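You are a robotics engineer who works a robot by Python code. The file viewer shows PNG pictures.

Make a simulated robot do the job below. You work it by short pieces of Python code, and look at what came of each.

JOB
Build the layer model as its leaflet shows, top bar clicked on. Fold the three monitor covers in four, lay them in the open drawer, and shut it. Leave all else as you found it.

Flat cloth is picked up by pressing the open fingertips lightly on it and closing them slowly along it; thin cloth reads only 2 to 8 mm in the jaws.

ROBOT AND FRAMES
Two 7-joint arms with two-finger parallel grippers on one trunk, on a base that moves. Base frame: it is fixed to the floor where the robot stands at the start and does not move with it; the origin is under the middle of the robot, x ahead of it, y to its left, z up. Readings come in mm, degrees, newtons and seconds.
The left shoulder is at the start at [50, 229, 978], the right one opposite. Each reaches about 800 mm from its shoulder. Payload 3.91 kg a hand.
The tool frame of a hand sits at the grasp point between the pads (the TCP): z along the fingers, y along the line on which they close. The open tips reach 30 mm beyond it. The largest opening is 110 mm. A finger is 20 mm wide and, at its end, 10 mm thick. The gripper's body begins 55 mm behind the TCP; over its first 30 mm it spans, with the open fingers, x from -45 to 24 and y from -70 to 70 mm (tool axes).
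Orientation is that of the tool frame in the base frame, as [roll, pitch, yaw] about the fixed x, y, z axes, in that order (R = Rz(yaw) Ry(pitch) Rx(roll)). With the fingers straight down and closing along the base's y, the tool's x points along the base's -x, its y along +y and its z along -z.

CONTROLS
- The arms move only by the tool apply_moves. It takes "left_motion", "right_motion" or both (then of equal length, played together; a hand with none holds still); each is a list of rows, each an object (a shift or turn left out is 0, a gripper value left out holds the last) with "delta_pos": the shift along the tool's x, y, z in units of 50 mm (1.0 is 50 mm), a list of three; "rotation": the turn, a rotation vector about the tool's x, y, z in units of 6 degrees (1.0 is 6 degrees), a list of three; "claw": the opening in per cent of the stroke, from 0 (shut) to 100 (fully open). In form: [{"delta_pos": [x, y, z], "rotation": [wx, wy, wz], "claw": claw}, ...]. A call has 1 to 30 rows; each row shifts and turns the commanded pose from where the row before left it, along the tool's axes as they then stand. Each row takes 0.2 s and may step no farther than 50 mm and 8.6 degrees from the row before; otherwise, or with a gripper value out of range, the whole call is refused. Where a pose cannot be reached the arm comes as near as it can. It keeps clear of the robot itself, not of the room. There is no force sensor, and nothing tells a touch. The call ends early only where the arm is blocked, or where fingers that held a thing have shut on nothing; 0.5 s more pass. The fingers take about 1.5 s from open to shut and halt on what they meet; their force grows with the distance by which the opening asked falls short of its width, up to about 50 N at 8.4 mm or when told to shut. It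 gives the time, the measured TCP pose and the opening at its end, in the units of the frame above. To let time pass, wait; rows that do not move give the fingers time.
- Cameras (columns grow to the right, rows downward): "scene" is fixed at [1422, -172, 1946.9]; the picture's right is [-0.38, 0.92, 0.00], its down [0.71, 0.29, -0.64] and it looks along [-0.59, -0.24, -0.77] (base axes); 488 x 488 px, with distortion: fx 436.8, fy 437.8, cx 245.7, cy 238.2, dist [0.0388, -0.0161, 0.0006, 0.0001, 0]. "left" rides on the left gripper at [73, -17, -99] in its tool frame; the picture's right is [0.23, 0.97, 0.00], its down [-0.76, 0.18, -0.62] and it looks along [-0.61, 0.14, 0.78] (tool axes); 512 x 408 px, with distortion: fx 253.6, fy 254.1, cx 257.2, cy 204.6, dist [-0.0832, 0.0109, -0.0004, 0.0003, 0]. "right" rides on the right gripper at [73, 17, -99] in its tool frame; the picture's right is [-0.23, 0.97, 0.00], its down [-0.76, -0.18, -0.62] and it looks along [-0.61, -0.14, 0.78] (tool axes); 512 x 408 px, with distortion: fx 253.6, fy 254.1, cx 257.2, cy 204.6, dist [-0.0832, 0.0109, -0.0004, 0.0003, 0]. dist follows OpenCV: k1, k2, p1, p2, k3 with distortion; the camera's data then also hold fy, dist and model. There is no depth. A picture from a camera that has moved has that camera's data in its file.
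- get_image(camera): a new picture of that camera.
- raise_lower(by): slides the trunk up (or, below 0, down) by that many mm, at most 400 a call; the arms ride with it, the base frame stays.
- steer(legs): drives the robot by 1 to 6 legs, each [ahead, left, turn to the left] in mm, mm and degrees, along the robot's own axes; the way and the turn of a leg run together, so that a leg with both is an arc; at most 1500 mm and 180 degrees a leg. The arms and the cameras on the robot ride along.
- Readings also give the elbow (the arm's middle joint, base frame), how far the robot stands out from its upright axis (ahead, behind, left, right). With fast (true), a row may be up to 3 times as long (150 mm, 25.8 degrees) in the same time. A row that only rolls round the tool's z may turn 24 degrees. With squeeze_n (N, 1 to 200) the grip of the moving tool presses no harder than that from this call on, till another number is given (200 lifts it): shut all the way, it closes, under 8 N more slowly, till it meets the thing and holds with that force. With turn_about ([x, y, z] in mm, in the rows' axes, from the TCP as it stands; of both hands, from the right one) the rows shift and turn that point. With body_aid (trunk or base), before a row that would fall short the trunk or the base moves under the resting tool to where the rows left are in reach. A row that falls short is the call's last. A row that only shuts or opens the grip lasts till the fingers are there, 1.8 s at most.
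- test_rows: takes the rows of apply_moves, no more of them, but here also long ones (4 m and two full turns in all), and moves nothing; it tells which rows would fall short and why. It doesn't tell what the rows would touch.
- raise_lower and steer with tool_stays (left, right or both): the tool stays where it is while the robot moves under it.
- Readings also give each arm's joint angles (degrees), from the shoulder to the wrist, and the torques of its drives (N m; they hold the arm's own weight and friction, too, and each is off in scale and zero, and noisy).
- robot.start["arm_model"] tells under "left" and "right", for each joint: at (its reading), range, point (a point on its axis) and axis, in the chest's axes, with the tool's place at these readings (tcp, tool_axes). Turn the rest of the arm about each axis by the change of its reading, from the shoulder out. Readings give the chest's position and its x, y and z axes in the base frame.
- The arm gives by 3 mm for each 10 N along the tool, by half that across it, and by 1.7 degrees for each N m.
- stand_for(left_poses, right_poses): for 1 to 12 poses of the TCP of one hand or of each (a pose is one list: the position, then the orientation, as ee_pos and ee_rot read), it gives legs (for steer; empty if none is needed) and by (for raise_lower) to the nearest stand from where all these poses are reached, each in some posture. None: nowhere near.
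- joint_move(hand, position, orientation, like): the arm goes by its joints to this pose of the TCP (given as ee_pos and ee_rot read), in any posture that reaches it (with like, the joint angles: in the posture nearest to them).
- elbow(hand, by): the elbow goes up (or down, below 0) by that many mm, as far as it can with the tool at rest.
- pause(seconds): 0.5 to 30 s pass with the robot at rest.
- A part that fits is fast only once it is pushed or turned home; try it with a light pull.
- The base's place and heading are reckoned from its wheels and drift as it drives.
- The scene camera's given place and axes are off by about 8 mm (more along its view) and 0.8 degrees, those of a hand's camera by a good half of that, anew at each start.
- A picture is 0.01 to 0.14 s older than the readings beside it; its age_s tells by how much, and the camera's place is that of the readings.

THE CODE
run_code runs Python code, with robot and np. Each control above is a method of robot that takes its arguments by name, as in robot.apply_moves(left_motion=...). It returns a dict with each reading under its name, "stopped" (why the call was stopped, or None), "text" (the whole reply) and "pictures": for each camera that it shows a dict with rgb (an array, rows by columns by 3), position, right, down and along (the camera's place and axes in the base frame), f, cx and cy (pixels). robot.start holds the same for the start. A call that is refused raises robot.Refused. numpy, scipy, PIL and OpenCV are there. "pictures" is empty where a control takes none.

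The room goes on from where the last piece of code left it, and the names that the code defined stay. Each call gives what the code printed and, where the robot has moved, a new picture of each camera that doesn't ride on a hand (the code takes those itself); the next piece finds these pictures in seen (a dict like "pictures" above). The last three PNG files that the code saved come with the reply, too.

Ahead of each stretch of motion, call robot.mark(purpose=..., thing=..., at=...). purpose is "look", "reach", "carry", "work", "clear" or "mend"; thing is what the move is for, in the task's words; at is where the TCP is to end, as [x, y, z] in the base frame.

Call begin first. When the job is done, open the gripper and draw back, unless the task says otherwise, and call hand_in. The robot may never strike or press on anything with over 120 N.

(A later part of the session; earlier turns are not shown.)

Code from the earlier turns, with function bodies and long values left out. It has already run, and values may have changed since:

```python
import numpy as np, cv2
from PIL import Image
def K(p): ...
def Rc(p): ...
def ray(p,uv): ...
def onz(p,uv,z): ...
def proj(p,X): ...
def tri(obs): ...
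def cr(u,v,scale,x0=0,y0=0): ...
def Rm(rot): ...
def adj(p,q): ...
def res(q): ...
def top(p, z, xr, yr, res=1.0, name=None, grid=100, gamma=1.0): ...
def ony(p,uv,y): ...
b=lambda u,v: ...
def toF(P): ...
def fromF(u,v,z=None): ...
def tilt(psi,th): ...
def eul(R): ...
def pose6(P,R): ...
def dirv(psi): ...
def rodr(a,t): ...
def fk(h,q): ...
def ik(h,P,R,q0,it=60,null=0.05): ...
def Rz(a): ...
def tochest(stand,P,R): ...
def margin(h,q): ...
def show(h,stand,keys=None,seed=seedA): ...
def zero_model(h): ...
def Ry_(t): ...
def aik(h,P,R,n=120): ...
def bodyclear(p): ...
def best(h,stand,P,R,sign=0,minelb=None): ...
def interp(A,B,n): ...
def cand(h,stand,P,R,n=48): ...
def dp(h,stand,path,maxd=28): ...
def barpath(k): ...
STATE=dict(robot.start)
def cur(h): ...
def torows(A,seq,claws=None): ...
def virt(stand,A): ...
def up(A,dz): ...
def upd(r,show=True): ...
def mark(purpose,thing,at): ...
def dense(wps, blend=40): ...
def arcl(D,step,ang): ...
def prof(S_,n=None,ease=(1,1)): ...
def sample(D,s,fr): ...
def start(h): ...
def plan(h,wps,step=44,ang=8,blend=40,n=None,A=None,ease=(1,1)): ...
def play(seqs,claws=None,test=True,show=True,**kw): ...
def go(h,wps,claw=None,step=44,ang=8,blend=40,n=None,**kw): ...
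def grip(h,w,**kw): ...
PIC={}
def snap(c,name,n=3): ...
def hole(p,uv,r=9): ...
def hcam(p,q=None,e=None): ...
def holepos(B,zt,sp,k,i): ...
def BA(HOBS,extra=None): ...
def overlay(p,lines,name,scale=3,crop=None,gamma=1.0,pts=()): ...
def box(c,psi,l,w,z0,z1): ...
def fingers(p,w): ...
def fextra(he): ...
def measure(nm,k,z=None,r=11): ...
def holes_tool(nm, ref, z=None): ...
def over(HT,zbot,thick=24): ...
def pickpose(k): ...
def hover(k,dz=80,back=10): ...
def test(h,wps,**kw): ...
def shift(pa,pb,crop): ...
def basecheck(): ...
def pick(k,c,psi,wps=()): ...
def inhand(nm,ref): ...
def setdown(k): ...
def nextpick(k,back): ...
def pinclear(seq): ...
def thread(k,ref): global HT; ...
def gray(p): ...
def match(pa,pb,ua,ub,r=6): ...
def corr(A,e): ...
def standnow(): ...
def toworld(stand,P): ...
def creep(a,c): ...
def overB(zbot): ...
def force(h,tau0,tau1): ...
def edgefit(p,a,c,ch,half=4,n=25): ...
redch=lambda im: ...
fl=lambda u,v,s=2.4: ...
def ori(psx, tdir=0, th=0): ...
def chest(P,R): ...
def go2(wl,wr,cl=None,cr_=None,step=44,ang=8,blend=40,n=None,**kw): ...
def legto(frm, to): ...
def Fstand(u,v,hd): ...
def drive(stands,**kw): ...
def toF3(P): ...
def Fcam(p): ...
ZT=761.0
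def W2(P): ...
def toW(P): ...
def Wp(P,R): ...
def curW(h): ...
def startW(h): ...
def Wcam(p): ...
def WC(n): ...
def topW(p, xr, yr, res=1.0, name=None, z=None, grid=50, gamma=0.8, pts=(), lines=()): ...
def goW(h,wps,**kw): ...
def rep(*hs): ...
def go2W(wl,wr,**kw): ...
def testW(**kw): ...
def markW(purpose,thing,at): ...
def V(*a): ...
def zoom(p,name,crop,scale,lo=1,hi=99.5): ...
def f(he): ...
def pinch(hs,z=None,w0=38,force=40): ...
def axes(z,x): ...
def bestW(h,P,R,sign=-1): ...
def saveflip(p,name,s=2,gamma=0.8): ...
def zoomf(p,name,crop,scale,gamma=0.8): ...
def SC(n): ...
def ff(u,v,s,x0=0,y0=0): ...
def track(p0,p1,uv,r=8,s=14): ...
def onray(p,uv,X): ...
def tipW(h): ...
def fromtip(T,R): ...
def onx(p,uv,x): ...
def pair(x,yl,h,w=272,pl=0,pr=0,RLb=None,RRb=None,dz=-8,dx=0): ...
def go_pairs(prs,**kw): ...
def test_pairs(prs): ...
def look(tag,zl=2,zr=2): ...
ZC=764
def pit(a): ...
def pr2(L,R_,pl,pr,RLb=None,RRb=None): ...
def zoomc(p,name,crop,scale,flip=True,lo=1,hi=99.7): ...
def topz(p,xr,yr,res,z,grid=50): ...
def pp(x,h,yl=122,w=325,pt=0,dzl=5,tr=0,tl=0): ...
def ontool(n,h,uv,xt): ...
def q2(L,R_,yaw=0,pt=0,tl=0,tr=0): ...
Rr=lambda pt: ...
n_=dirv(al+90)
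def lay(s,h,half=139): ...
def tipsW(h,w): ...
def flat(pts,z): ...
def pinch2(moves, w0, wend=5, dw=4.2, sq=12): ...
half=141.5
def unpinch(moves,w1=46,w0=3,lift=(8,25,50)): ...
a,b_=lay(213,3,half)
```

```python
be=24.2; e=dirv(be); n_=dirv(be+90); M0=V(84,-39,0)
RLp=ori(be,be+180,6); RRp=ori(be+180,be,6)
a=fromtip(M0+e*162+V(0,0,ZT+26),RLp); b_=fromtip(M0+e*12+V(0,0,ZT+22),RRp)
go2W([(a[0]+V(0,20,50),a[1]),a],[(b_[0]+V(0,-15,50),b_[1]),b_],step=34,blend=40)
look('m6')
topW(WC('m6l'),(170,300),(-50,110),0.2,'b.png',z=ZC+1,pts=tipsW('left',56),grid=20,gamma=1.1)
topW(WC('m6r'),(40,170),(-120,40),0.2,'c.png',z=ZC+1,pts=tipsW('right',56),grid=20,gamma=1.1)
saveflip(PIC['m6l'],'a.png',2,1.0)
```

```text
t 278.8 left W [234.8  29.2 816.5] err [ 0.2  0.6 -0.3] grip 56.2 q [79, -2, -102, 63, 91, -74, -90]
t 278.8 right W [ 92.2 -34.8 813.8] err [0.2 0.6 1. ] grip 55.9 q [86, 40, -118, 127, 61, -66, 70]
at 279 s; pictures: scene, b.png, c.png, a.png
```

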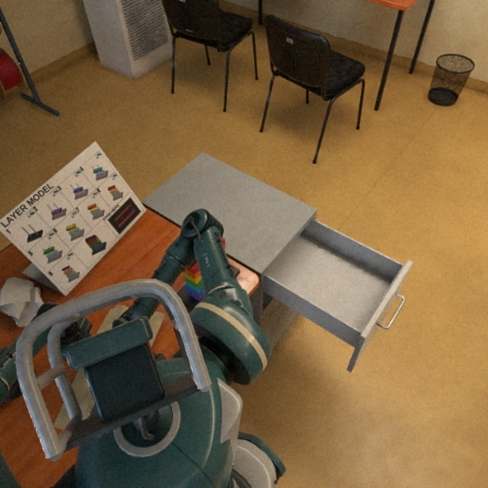

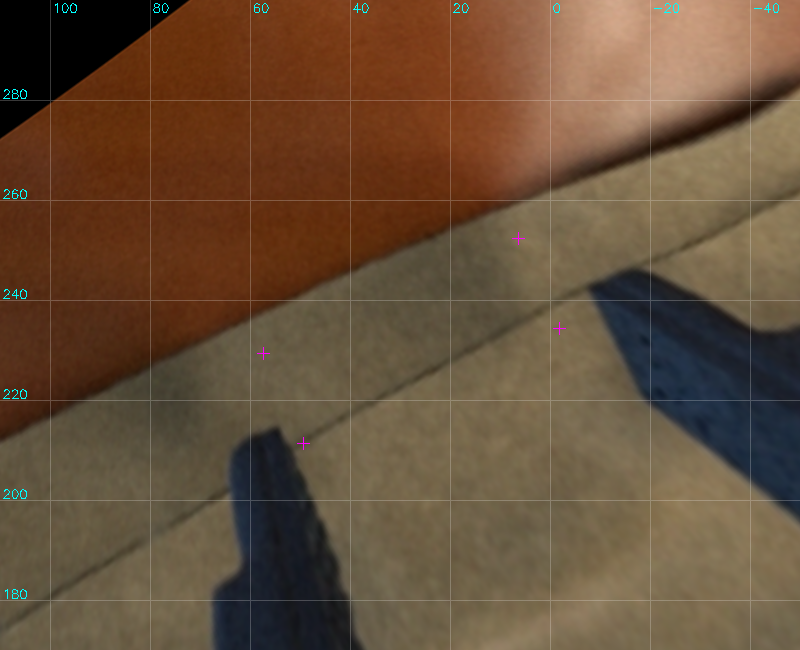

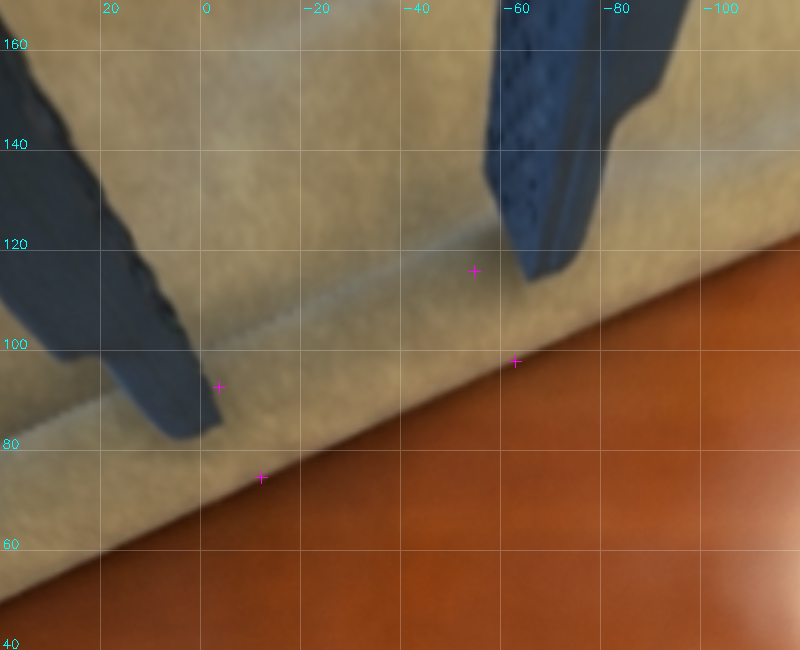

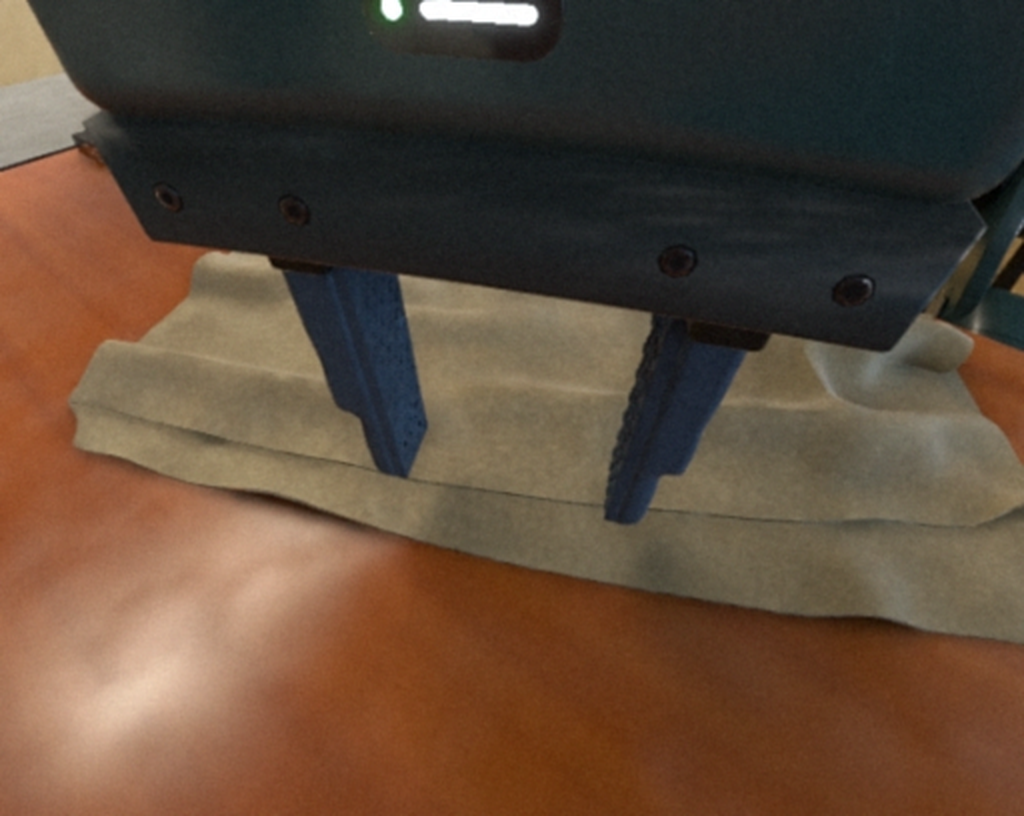

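```python
go2W([fromtip(M0+e*159+V(0,0,765.5),RLp)],[fromtip(M0+e*14+V(0,0,761),RRp)],n=3)
```

```text
t 279.8 left W [232.7  28.2 796.3] err [0.8 0.7 1. ] grip 56.2 q [76, -3, -103, 61, 90, -73, -91]
t 279.8 right W [ 93.7 -34.4 792.3] err [-0.2  0.2  1.5] grip 55.9 q [84, 39, -120, 124, 58, -64, 70]
at 280 s; pictures: scene
```

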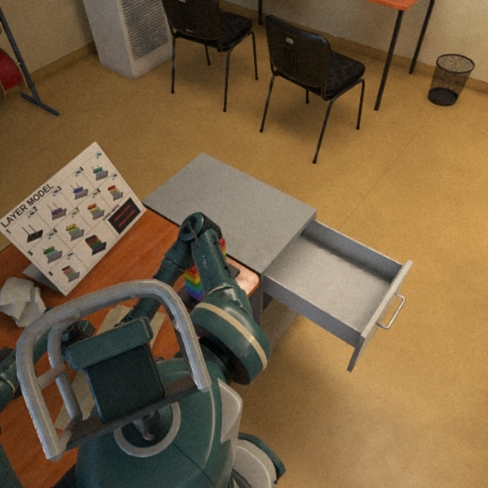

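```python
go2W([fromtip(M0+e*159+V(0,0,764.0),RLp)],[fromtip(M0+e*14+V(0,0,760.2),RRp)],n=1)
pinch2({'left':None,'right':None},56)
look('m7')
```

```text
t 280.3 left W [232.7  28.2 796.2] err [0.8 0.7 2.4] grip 56.2 q [76, -3, -103, 61, 90, -73, -91]
t 280.3 right W [ 93.5 -34.4 791.6] err [-0.4  0.1  1.6] grip 55.9 q [83, 39, -120, 124, 58, -64, 70]
t 295.4 left W [232.9  27.8 796.2] err [1.  0.4 2.4] grip 11.5 q [76, -3, -103, 62, 89, -73, -90]
t 295.4 right W [ 93.9 -34.5 791.8] err [0.  0.  1.8] grip 0.7 q [83, 39, -120, 124, 58, -64, 70]
at 295 s; pictures: scene, a.png, b.png, c.png
```

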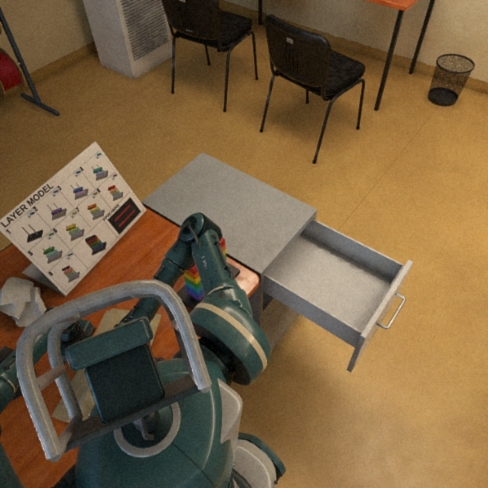

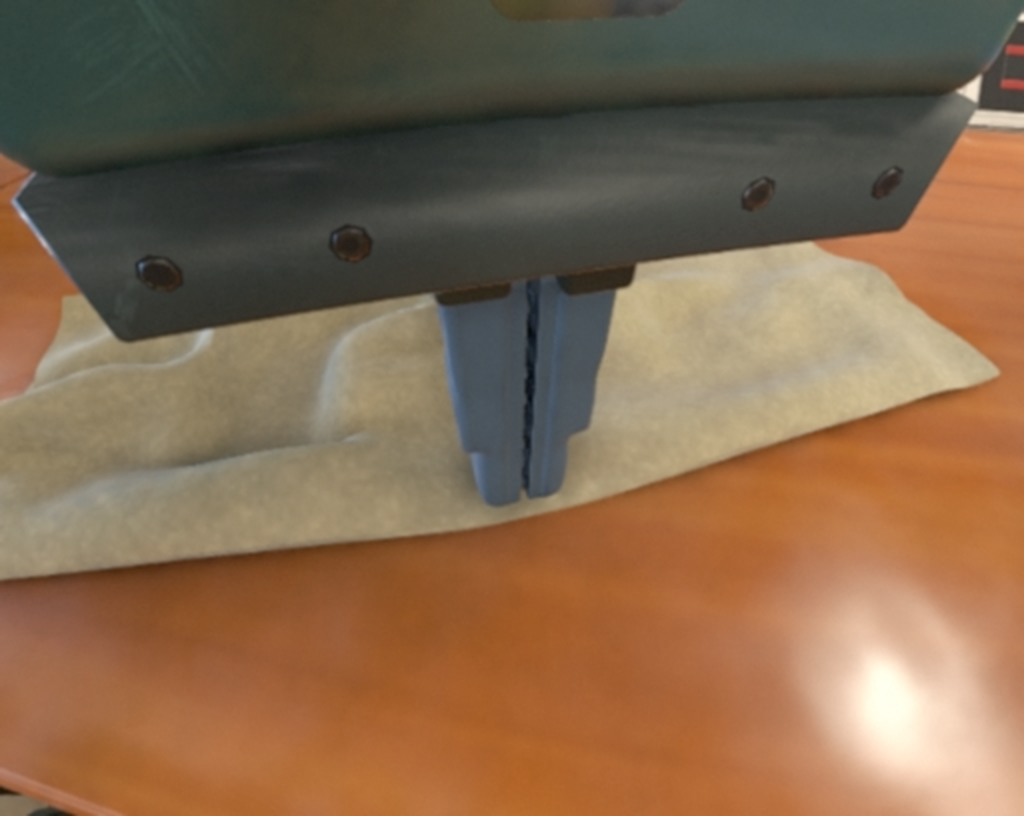

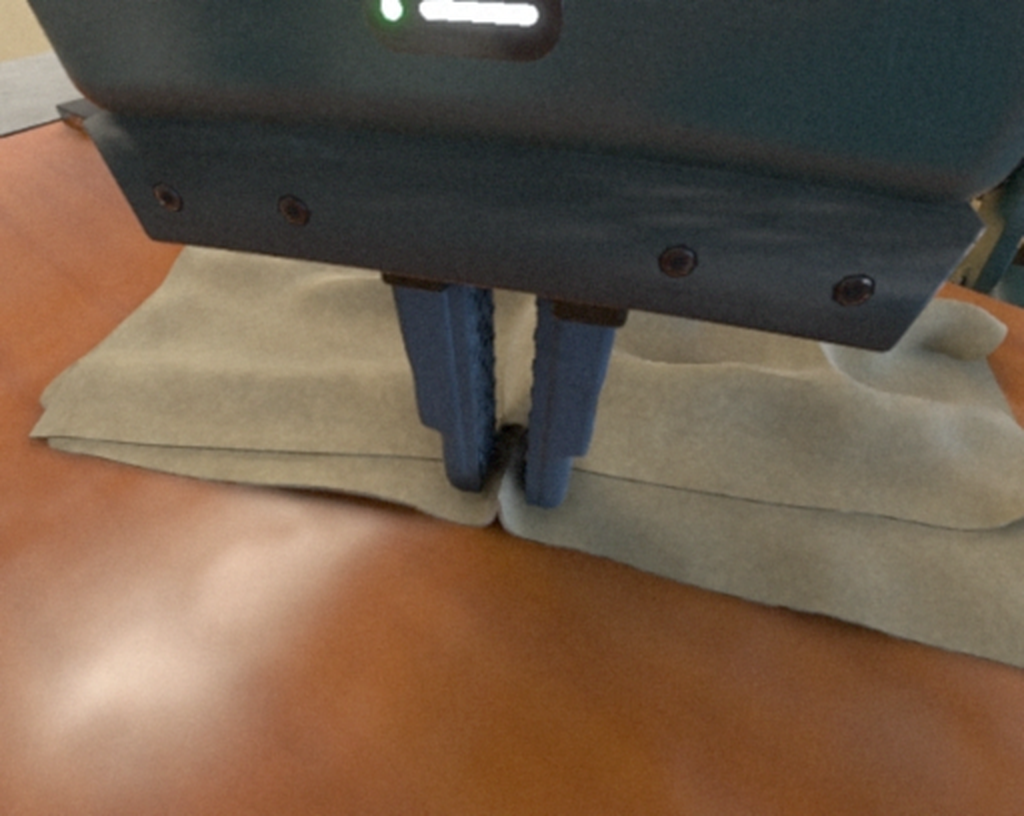

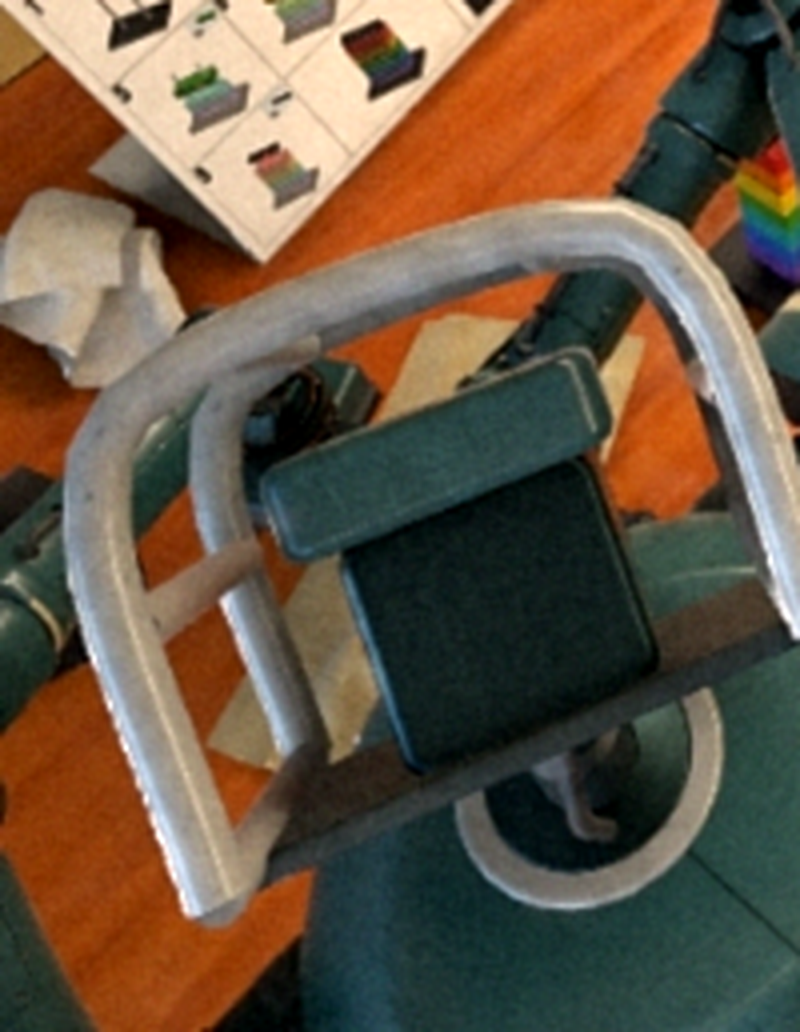

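```python
topW(WC('m7r'),(0,220),(-220,150),0.4,'a.png',z=ZC+1,pts=tipsW('right',2),grid=20,gamma=1.1)
zoomf(PIC['m7l'],'b.png',(200,140,320,290),6,0.9)
```

```text
at 295 s; pictures: a.png, b.png
```

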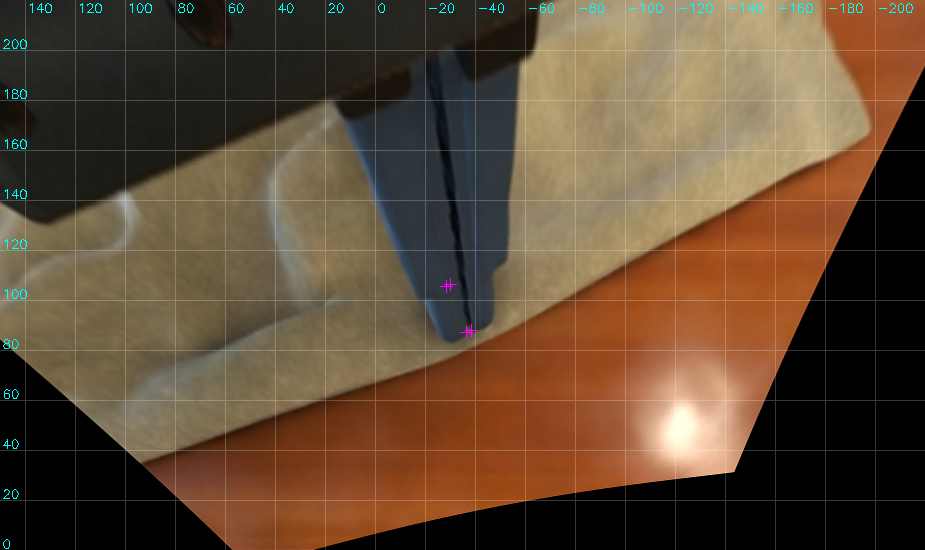

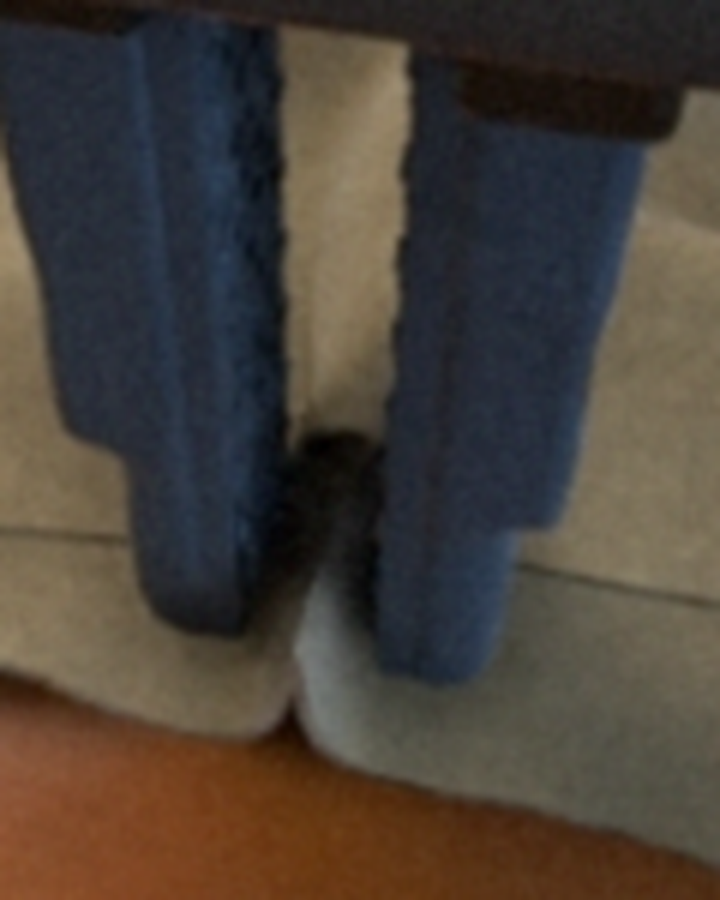

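```python
markW('mend','beige monitor cover: pinch again at the first fold',(104,-30,790))
RRv=ori(be+180)
goW('right',[fromtip(M0+e*16+V(0,0,775),RRp),fromtip(M0+e*22+V(0,0,777),RRv)],claw=[0,30,56,56,56,56],n=6)
print(STATE['right_grip_width'])
goW('right',[fromtip(M0+e*22+V(0,0,758.3),RRv)],n=3)
p=snap('right','m8r',2); saveflip(p,'a.png',2,1.0); rep('left')
```

```text
t 297.5 right W [103.5 -29.6 808.2] err [-0.5  0.4  1.2] grip 56.2 q [86, 36, -117, 120, 71, -67, 64]
56.2
t 298.5 right W [103.2 -29.8 790.8] err [-0.9  0.2  2.5] grip 56.2 q [84, 36, -118, 118, 69, -66, 64]
t 298.5 left W [232.8  27.8 796.2] err [0.9 0.4 2.4] grip 11.5 q [76, -3, -103, 61, 89, -73, -90]
at 299 s; pictures: scene, a.png
```

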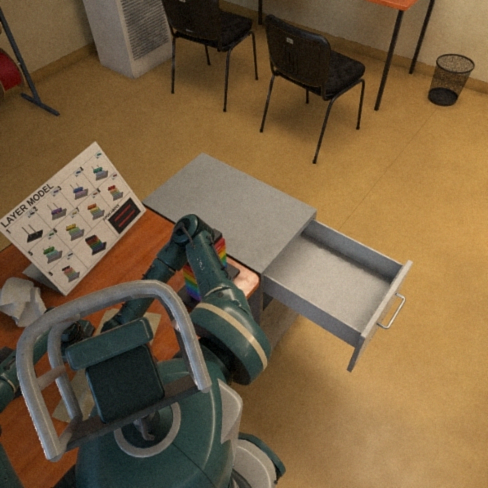

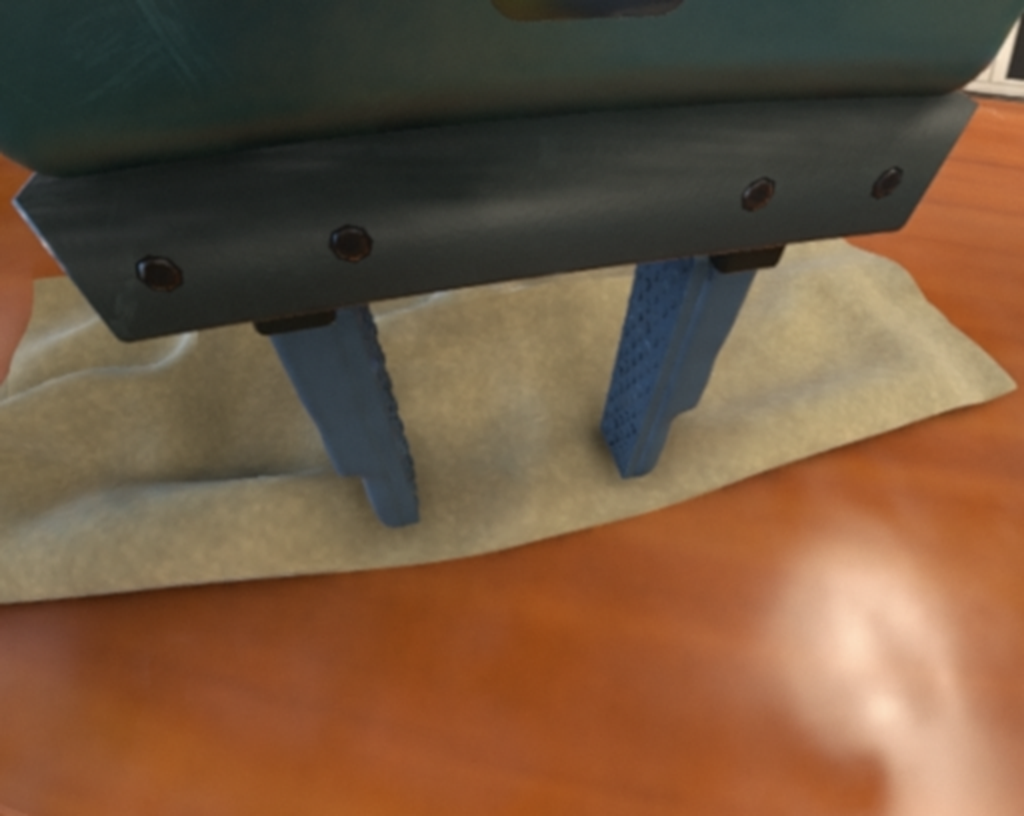

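```python
goW('right',[fromtip(M0+e*22+V(0,0,757.6),RRv)],n=1)
grip('right',0,squeeze_n=7)
look('m9'); rep('left','right')
```

```text
t 299.0 right W [103.2 -29.5 790.8] err [-0.8  0.4  3.2] grip 56.2 q [84, 35, -119, 118, 69, -65, 65]
t 302.7 right [1122.3 -657.3  790.8] err [0.7 0.  3.2] [-0.1  0.3  0.2] grip 12.9 q [  84.   35. -119.  118.   69.  -65.   64.] chest z 1151.4
t 302.7 left W [232.7  27.9 796.2] err [0.9 0.5 2.4] grip 11.5 q [76, -3, -103, 61, 89, -73, -90]
t 302.7 right W [103.9 -29.3 790.8] err [-0.2  0.7  3.2] grip 12.9 q [84, 35, -119, 118, 69, -65, 64]
at 303 s; pictures: scene, a.png, b.png, c.png
```

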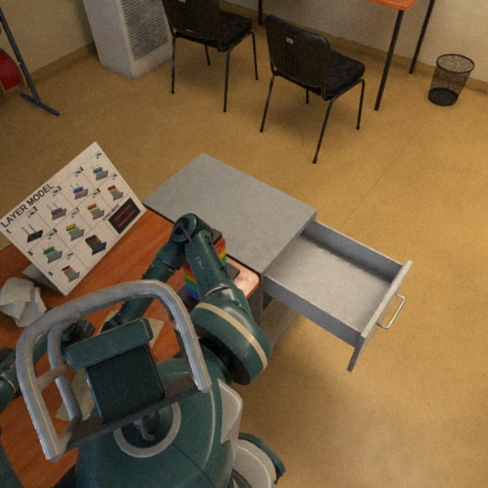

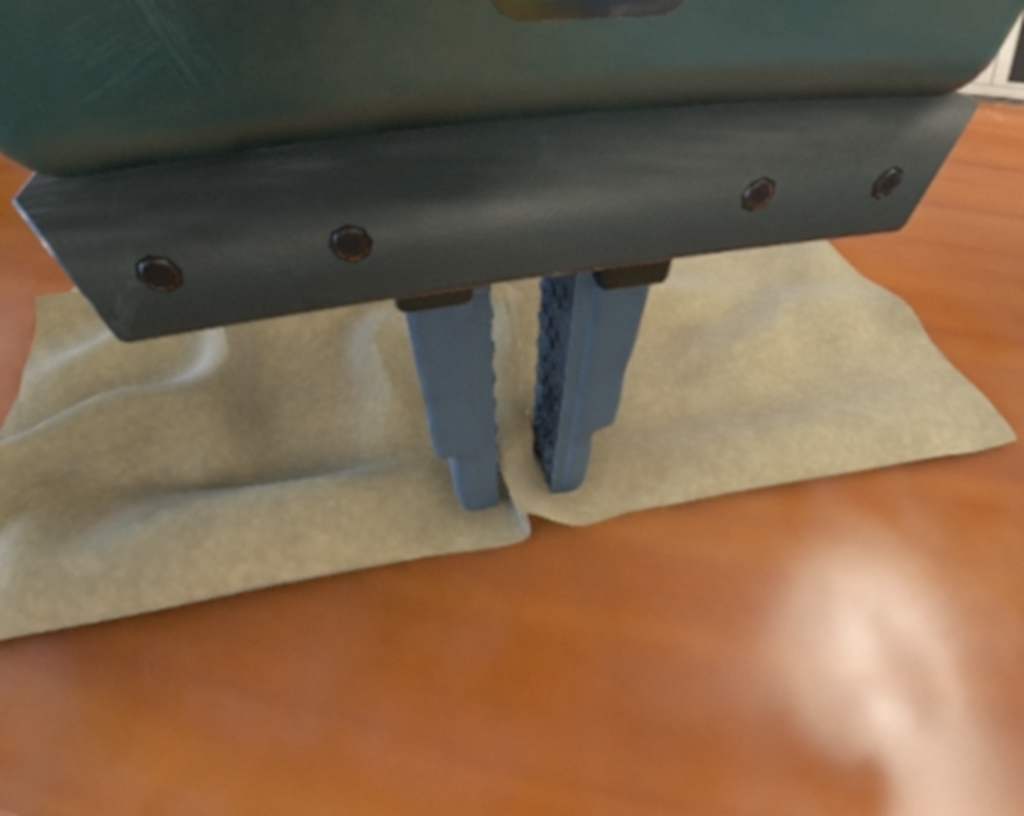

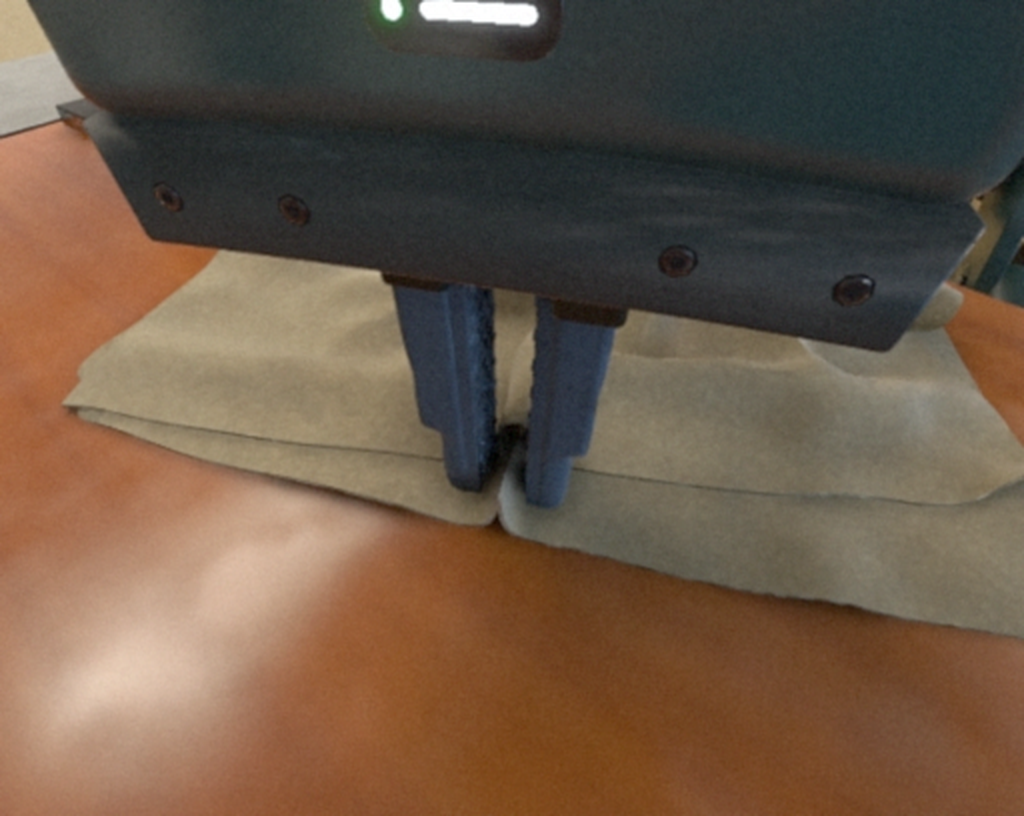

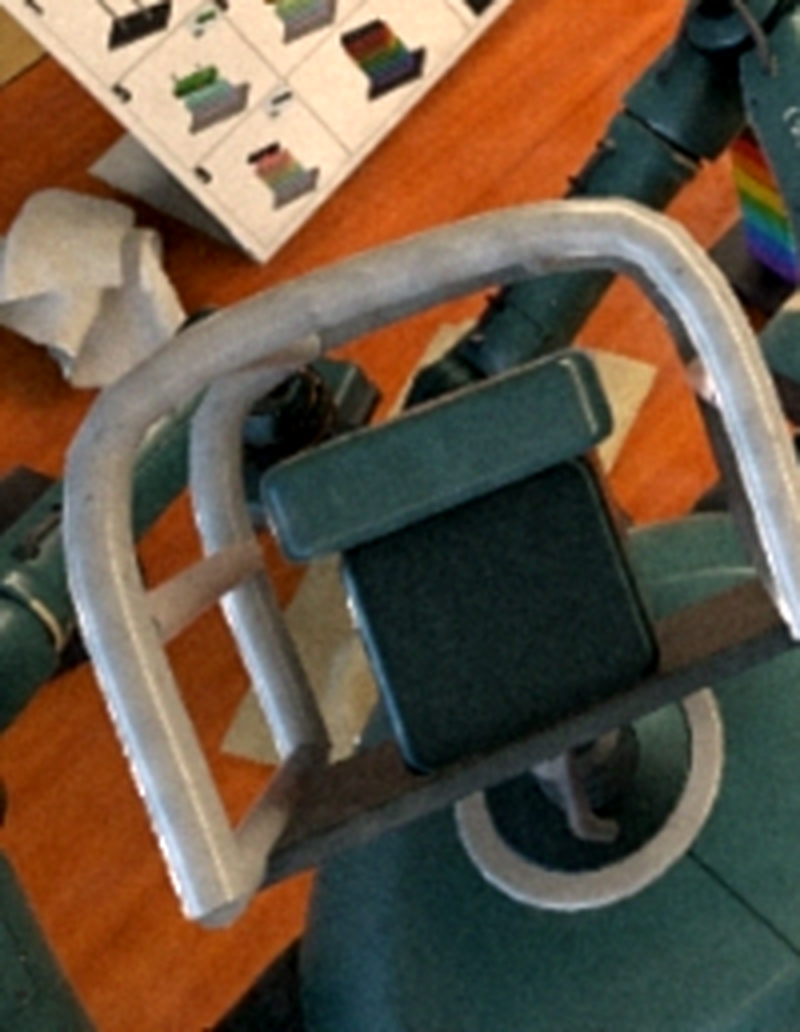

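```python
sl=[Wp(*fromtip(M0+e*159+V(0,0,765.3),RLp))]; sr=[Wp(*fromtip(M0+e*22+V(0,0,759.3),RRv))]
play({'left':sl*3,'right':sr*3},{'left':0,'right':0},test=False,show=False,squeeze_n=28); rep('left','right')
look('m10'); zoomf(PIC['m10r'],'a.png',(200,170,330,290),7,0.9); zoomf(PIC['m10l'],'b.png',(190,170,320,290),7,0.9); rep('left','right')
```

```text
t 303.7 left W [233.   27.9 796.3] err [1.1 0.4 1.2] grip 2.6 q [76, -3, -103, 62, 90, -73, -90]
t 303.7 right W [103.8 -29.8 791.1] err [-0.3  0.2  1.8] grip 10.4 q [84, 35, -119, 118, 69, -65, 64]
t 303.7 left W [233.   27.9 796.3] err [1.1 0.4 1.2] grip 2.6 q [76, -3, -103, 62, 90, -73, -90]
t 303.7 right W [103.8 -29.8 791.1] err [-0.3  0.2  1.8] grip 10.4 q [84, 35, -119, 118, 69, -65, 64]
at 304 s; pictures: scene, c.png, a.png, b.png
```

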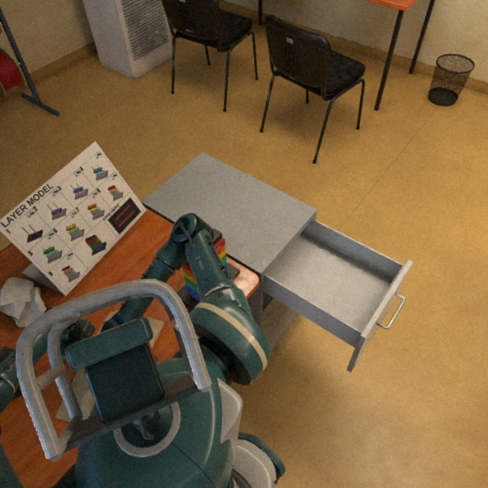

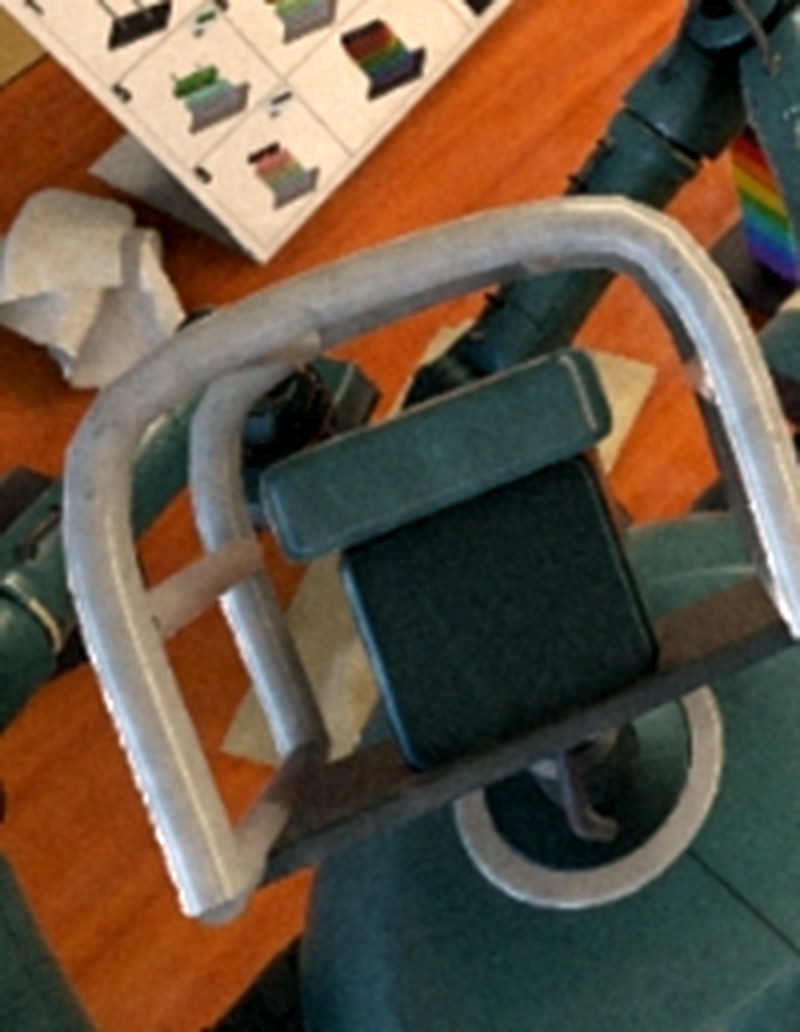

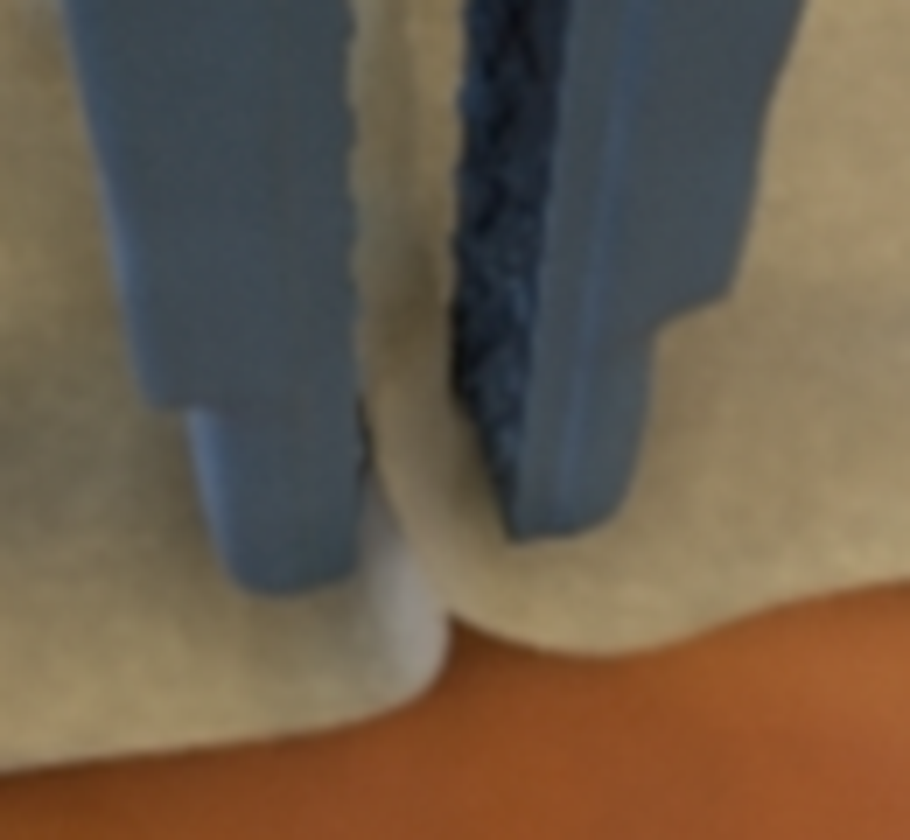

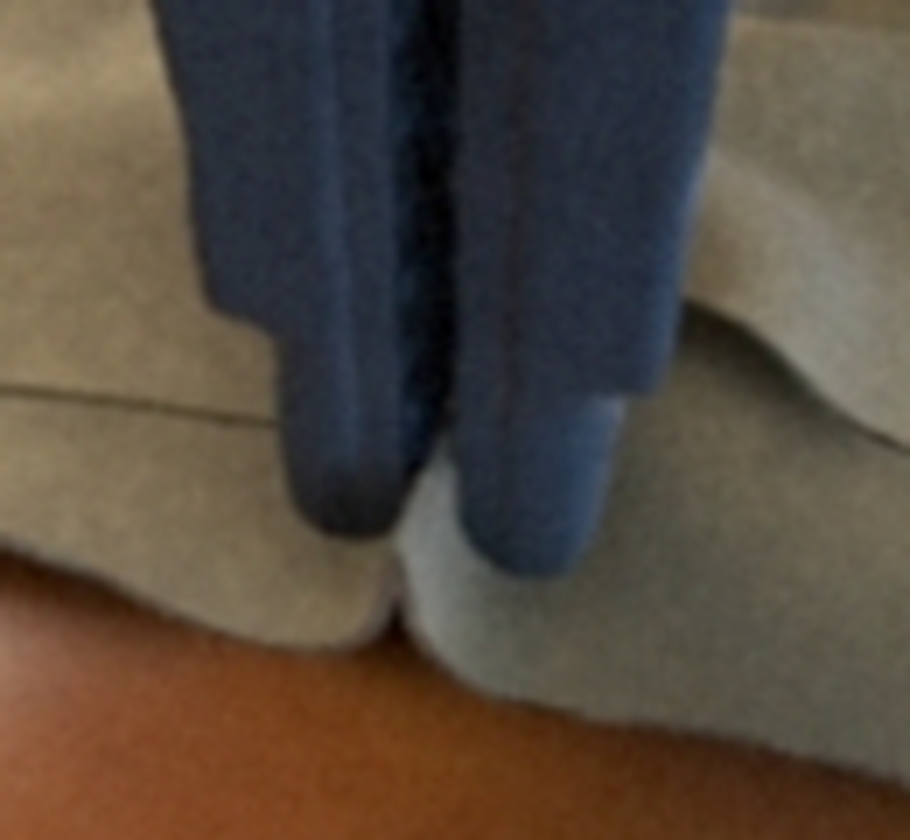

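```python
markW('work','beige monitor cover: second fold by lifting its middle',(104,-30,1000))
def up2(dz,sl=159,sr=22,tl=6,tr=0): return fromtip(M0+e*sl+V(0,0,766.5+dz),ori(be,be+180,tl)),fromtip(M0+e*sr+V(0,0,761+dz),ori(be+180,be,tr))
go_pairs([up2(6),up2(40)],step=9,blend=1)
go_pairs([up2(205,tl=4,tr=3)],step=26)
robot.pause(seconds=1.0)
look('m11')
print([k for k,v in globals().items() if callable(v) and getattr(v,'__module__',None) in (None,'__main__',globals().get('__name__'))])
```

```text
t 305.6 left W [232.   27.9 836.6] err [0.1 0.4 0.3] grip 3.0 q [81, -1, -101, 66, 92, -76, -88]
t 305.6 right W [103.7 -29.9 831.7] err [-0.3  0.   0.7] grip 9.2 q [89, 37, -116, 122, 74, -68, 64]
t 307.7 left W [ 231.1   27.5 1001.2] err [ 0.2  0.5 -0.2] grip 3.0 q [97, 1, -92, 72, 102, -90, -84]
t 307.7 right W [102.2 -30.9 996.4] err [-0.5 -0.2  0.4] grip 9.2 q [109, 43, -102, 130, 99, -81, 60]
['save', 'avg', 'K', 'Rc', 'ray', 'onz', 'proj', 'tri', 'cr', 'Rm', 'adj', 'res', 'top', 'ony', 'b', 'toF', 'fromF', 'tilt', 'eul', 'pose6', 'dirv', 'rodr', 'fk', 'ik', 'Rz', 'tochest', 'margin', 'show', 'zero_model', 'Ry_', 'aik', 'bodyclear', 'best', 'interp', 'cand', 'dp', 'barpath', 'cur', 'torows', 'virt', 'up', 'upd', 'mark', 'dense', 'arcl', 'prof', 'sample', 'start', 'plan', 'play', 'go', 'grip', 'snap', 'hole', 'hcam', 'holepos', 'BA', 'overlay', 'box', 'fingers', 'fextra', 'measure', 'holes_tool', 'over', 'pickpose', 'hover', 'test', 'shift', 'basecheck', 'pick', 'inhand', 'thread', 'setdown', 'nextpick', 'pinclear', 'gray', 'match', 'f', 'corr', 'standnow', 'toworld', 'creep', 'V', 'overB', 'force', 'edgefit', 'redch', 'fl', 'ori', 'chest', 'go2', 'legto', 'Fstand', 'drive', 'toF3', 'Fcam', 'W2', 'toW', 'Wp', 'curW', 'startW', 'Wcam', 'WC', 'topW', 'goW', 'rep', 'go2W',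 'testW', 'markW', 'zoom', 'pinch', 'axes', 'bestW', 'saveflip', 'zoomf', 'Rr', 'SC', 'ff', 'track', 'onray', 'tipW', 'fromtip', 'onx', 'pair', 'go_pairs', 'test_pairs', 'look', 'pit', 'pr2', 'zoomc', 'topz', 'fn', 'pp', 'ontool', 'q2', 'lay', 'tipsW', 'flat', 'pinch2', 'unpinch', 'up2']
at 310 s; pictures: scene, a.png, b.png, c.png
```

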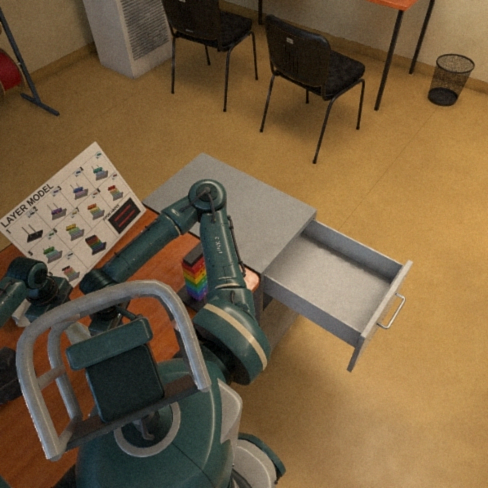

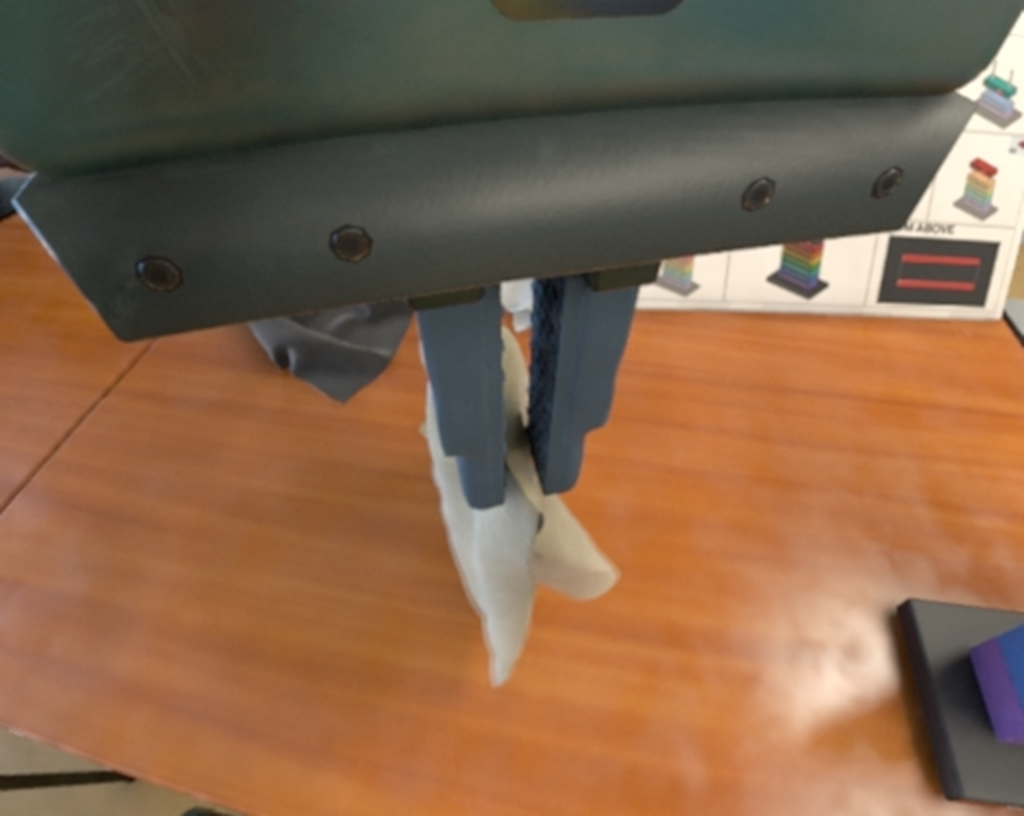

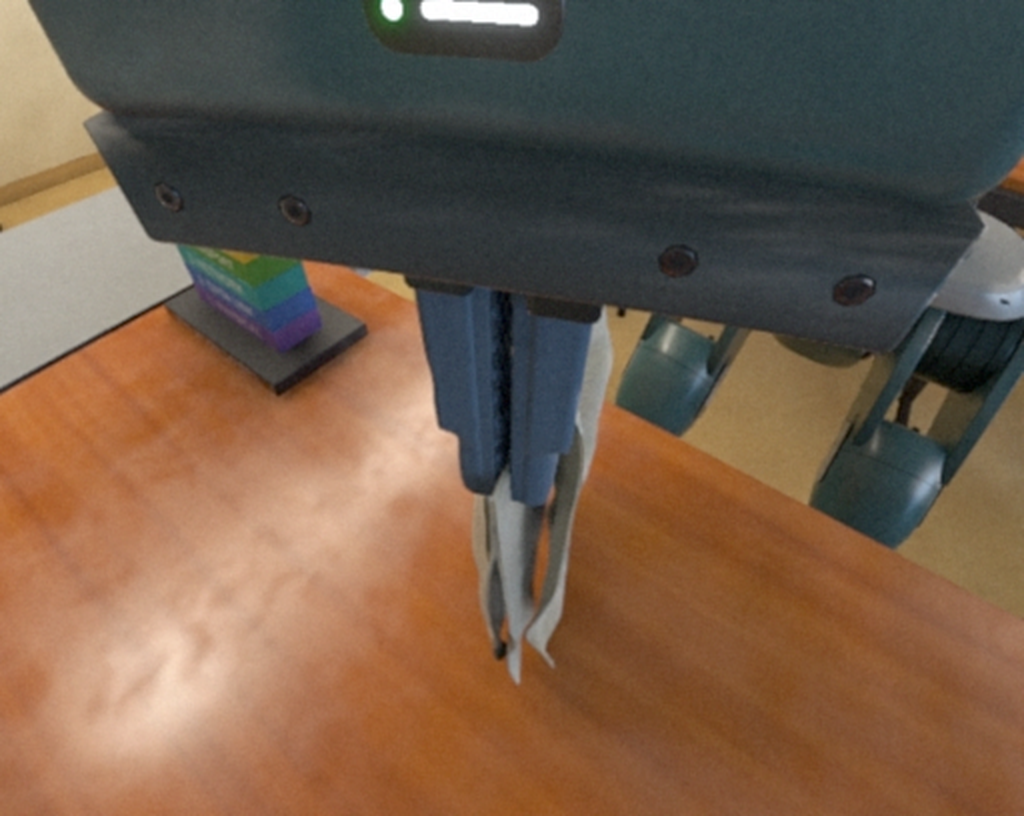

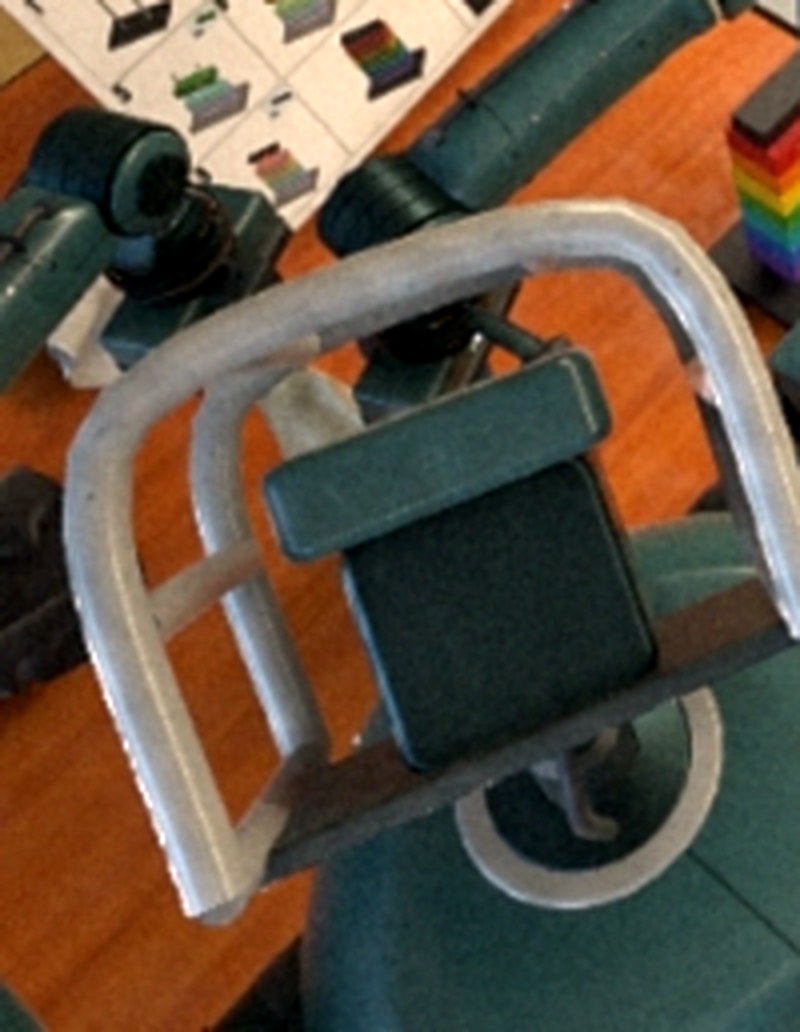

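```python
print(tri([(WC('m11l'),ff(870,490,2)),(WC('m5l'),ff(825,440,2))]))
print(tri([(WC('m11l'),ff(668,390,2)),(WC('m5l'),ff(615,355,2))]))
print(tri([(WC('m11l'),ff(870,490,2)),(WC('m4l'),ff(850,480,2))]))
p=snap('scene','dr0',6); zoom(p,'a.png',(240,190,430,390),5,) 
Image.fromarray(robot.start['pictures']['scene']['rgb']).resize((976,976),Image.LANCZOS).save('b.png')
```

```text
(array([-148.7,  219.3,  681.2]), [array([-1.7,  0.8]), array([ 1.7, -0.9])])
(array([-146.1,  -15.6,  672.5]), [array([ 1.4, -1.3]), array([-1.4,  1.4])])
(array([100.8, 144.3, 906.6]), [array([-3.8, -4.3]), array([133.7, 159.1])])
at 311 s; pictures: a.png, b.png
```

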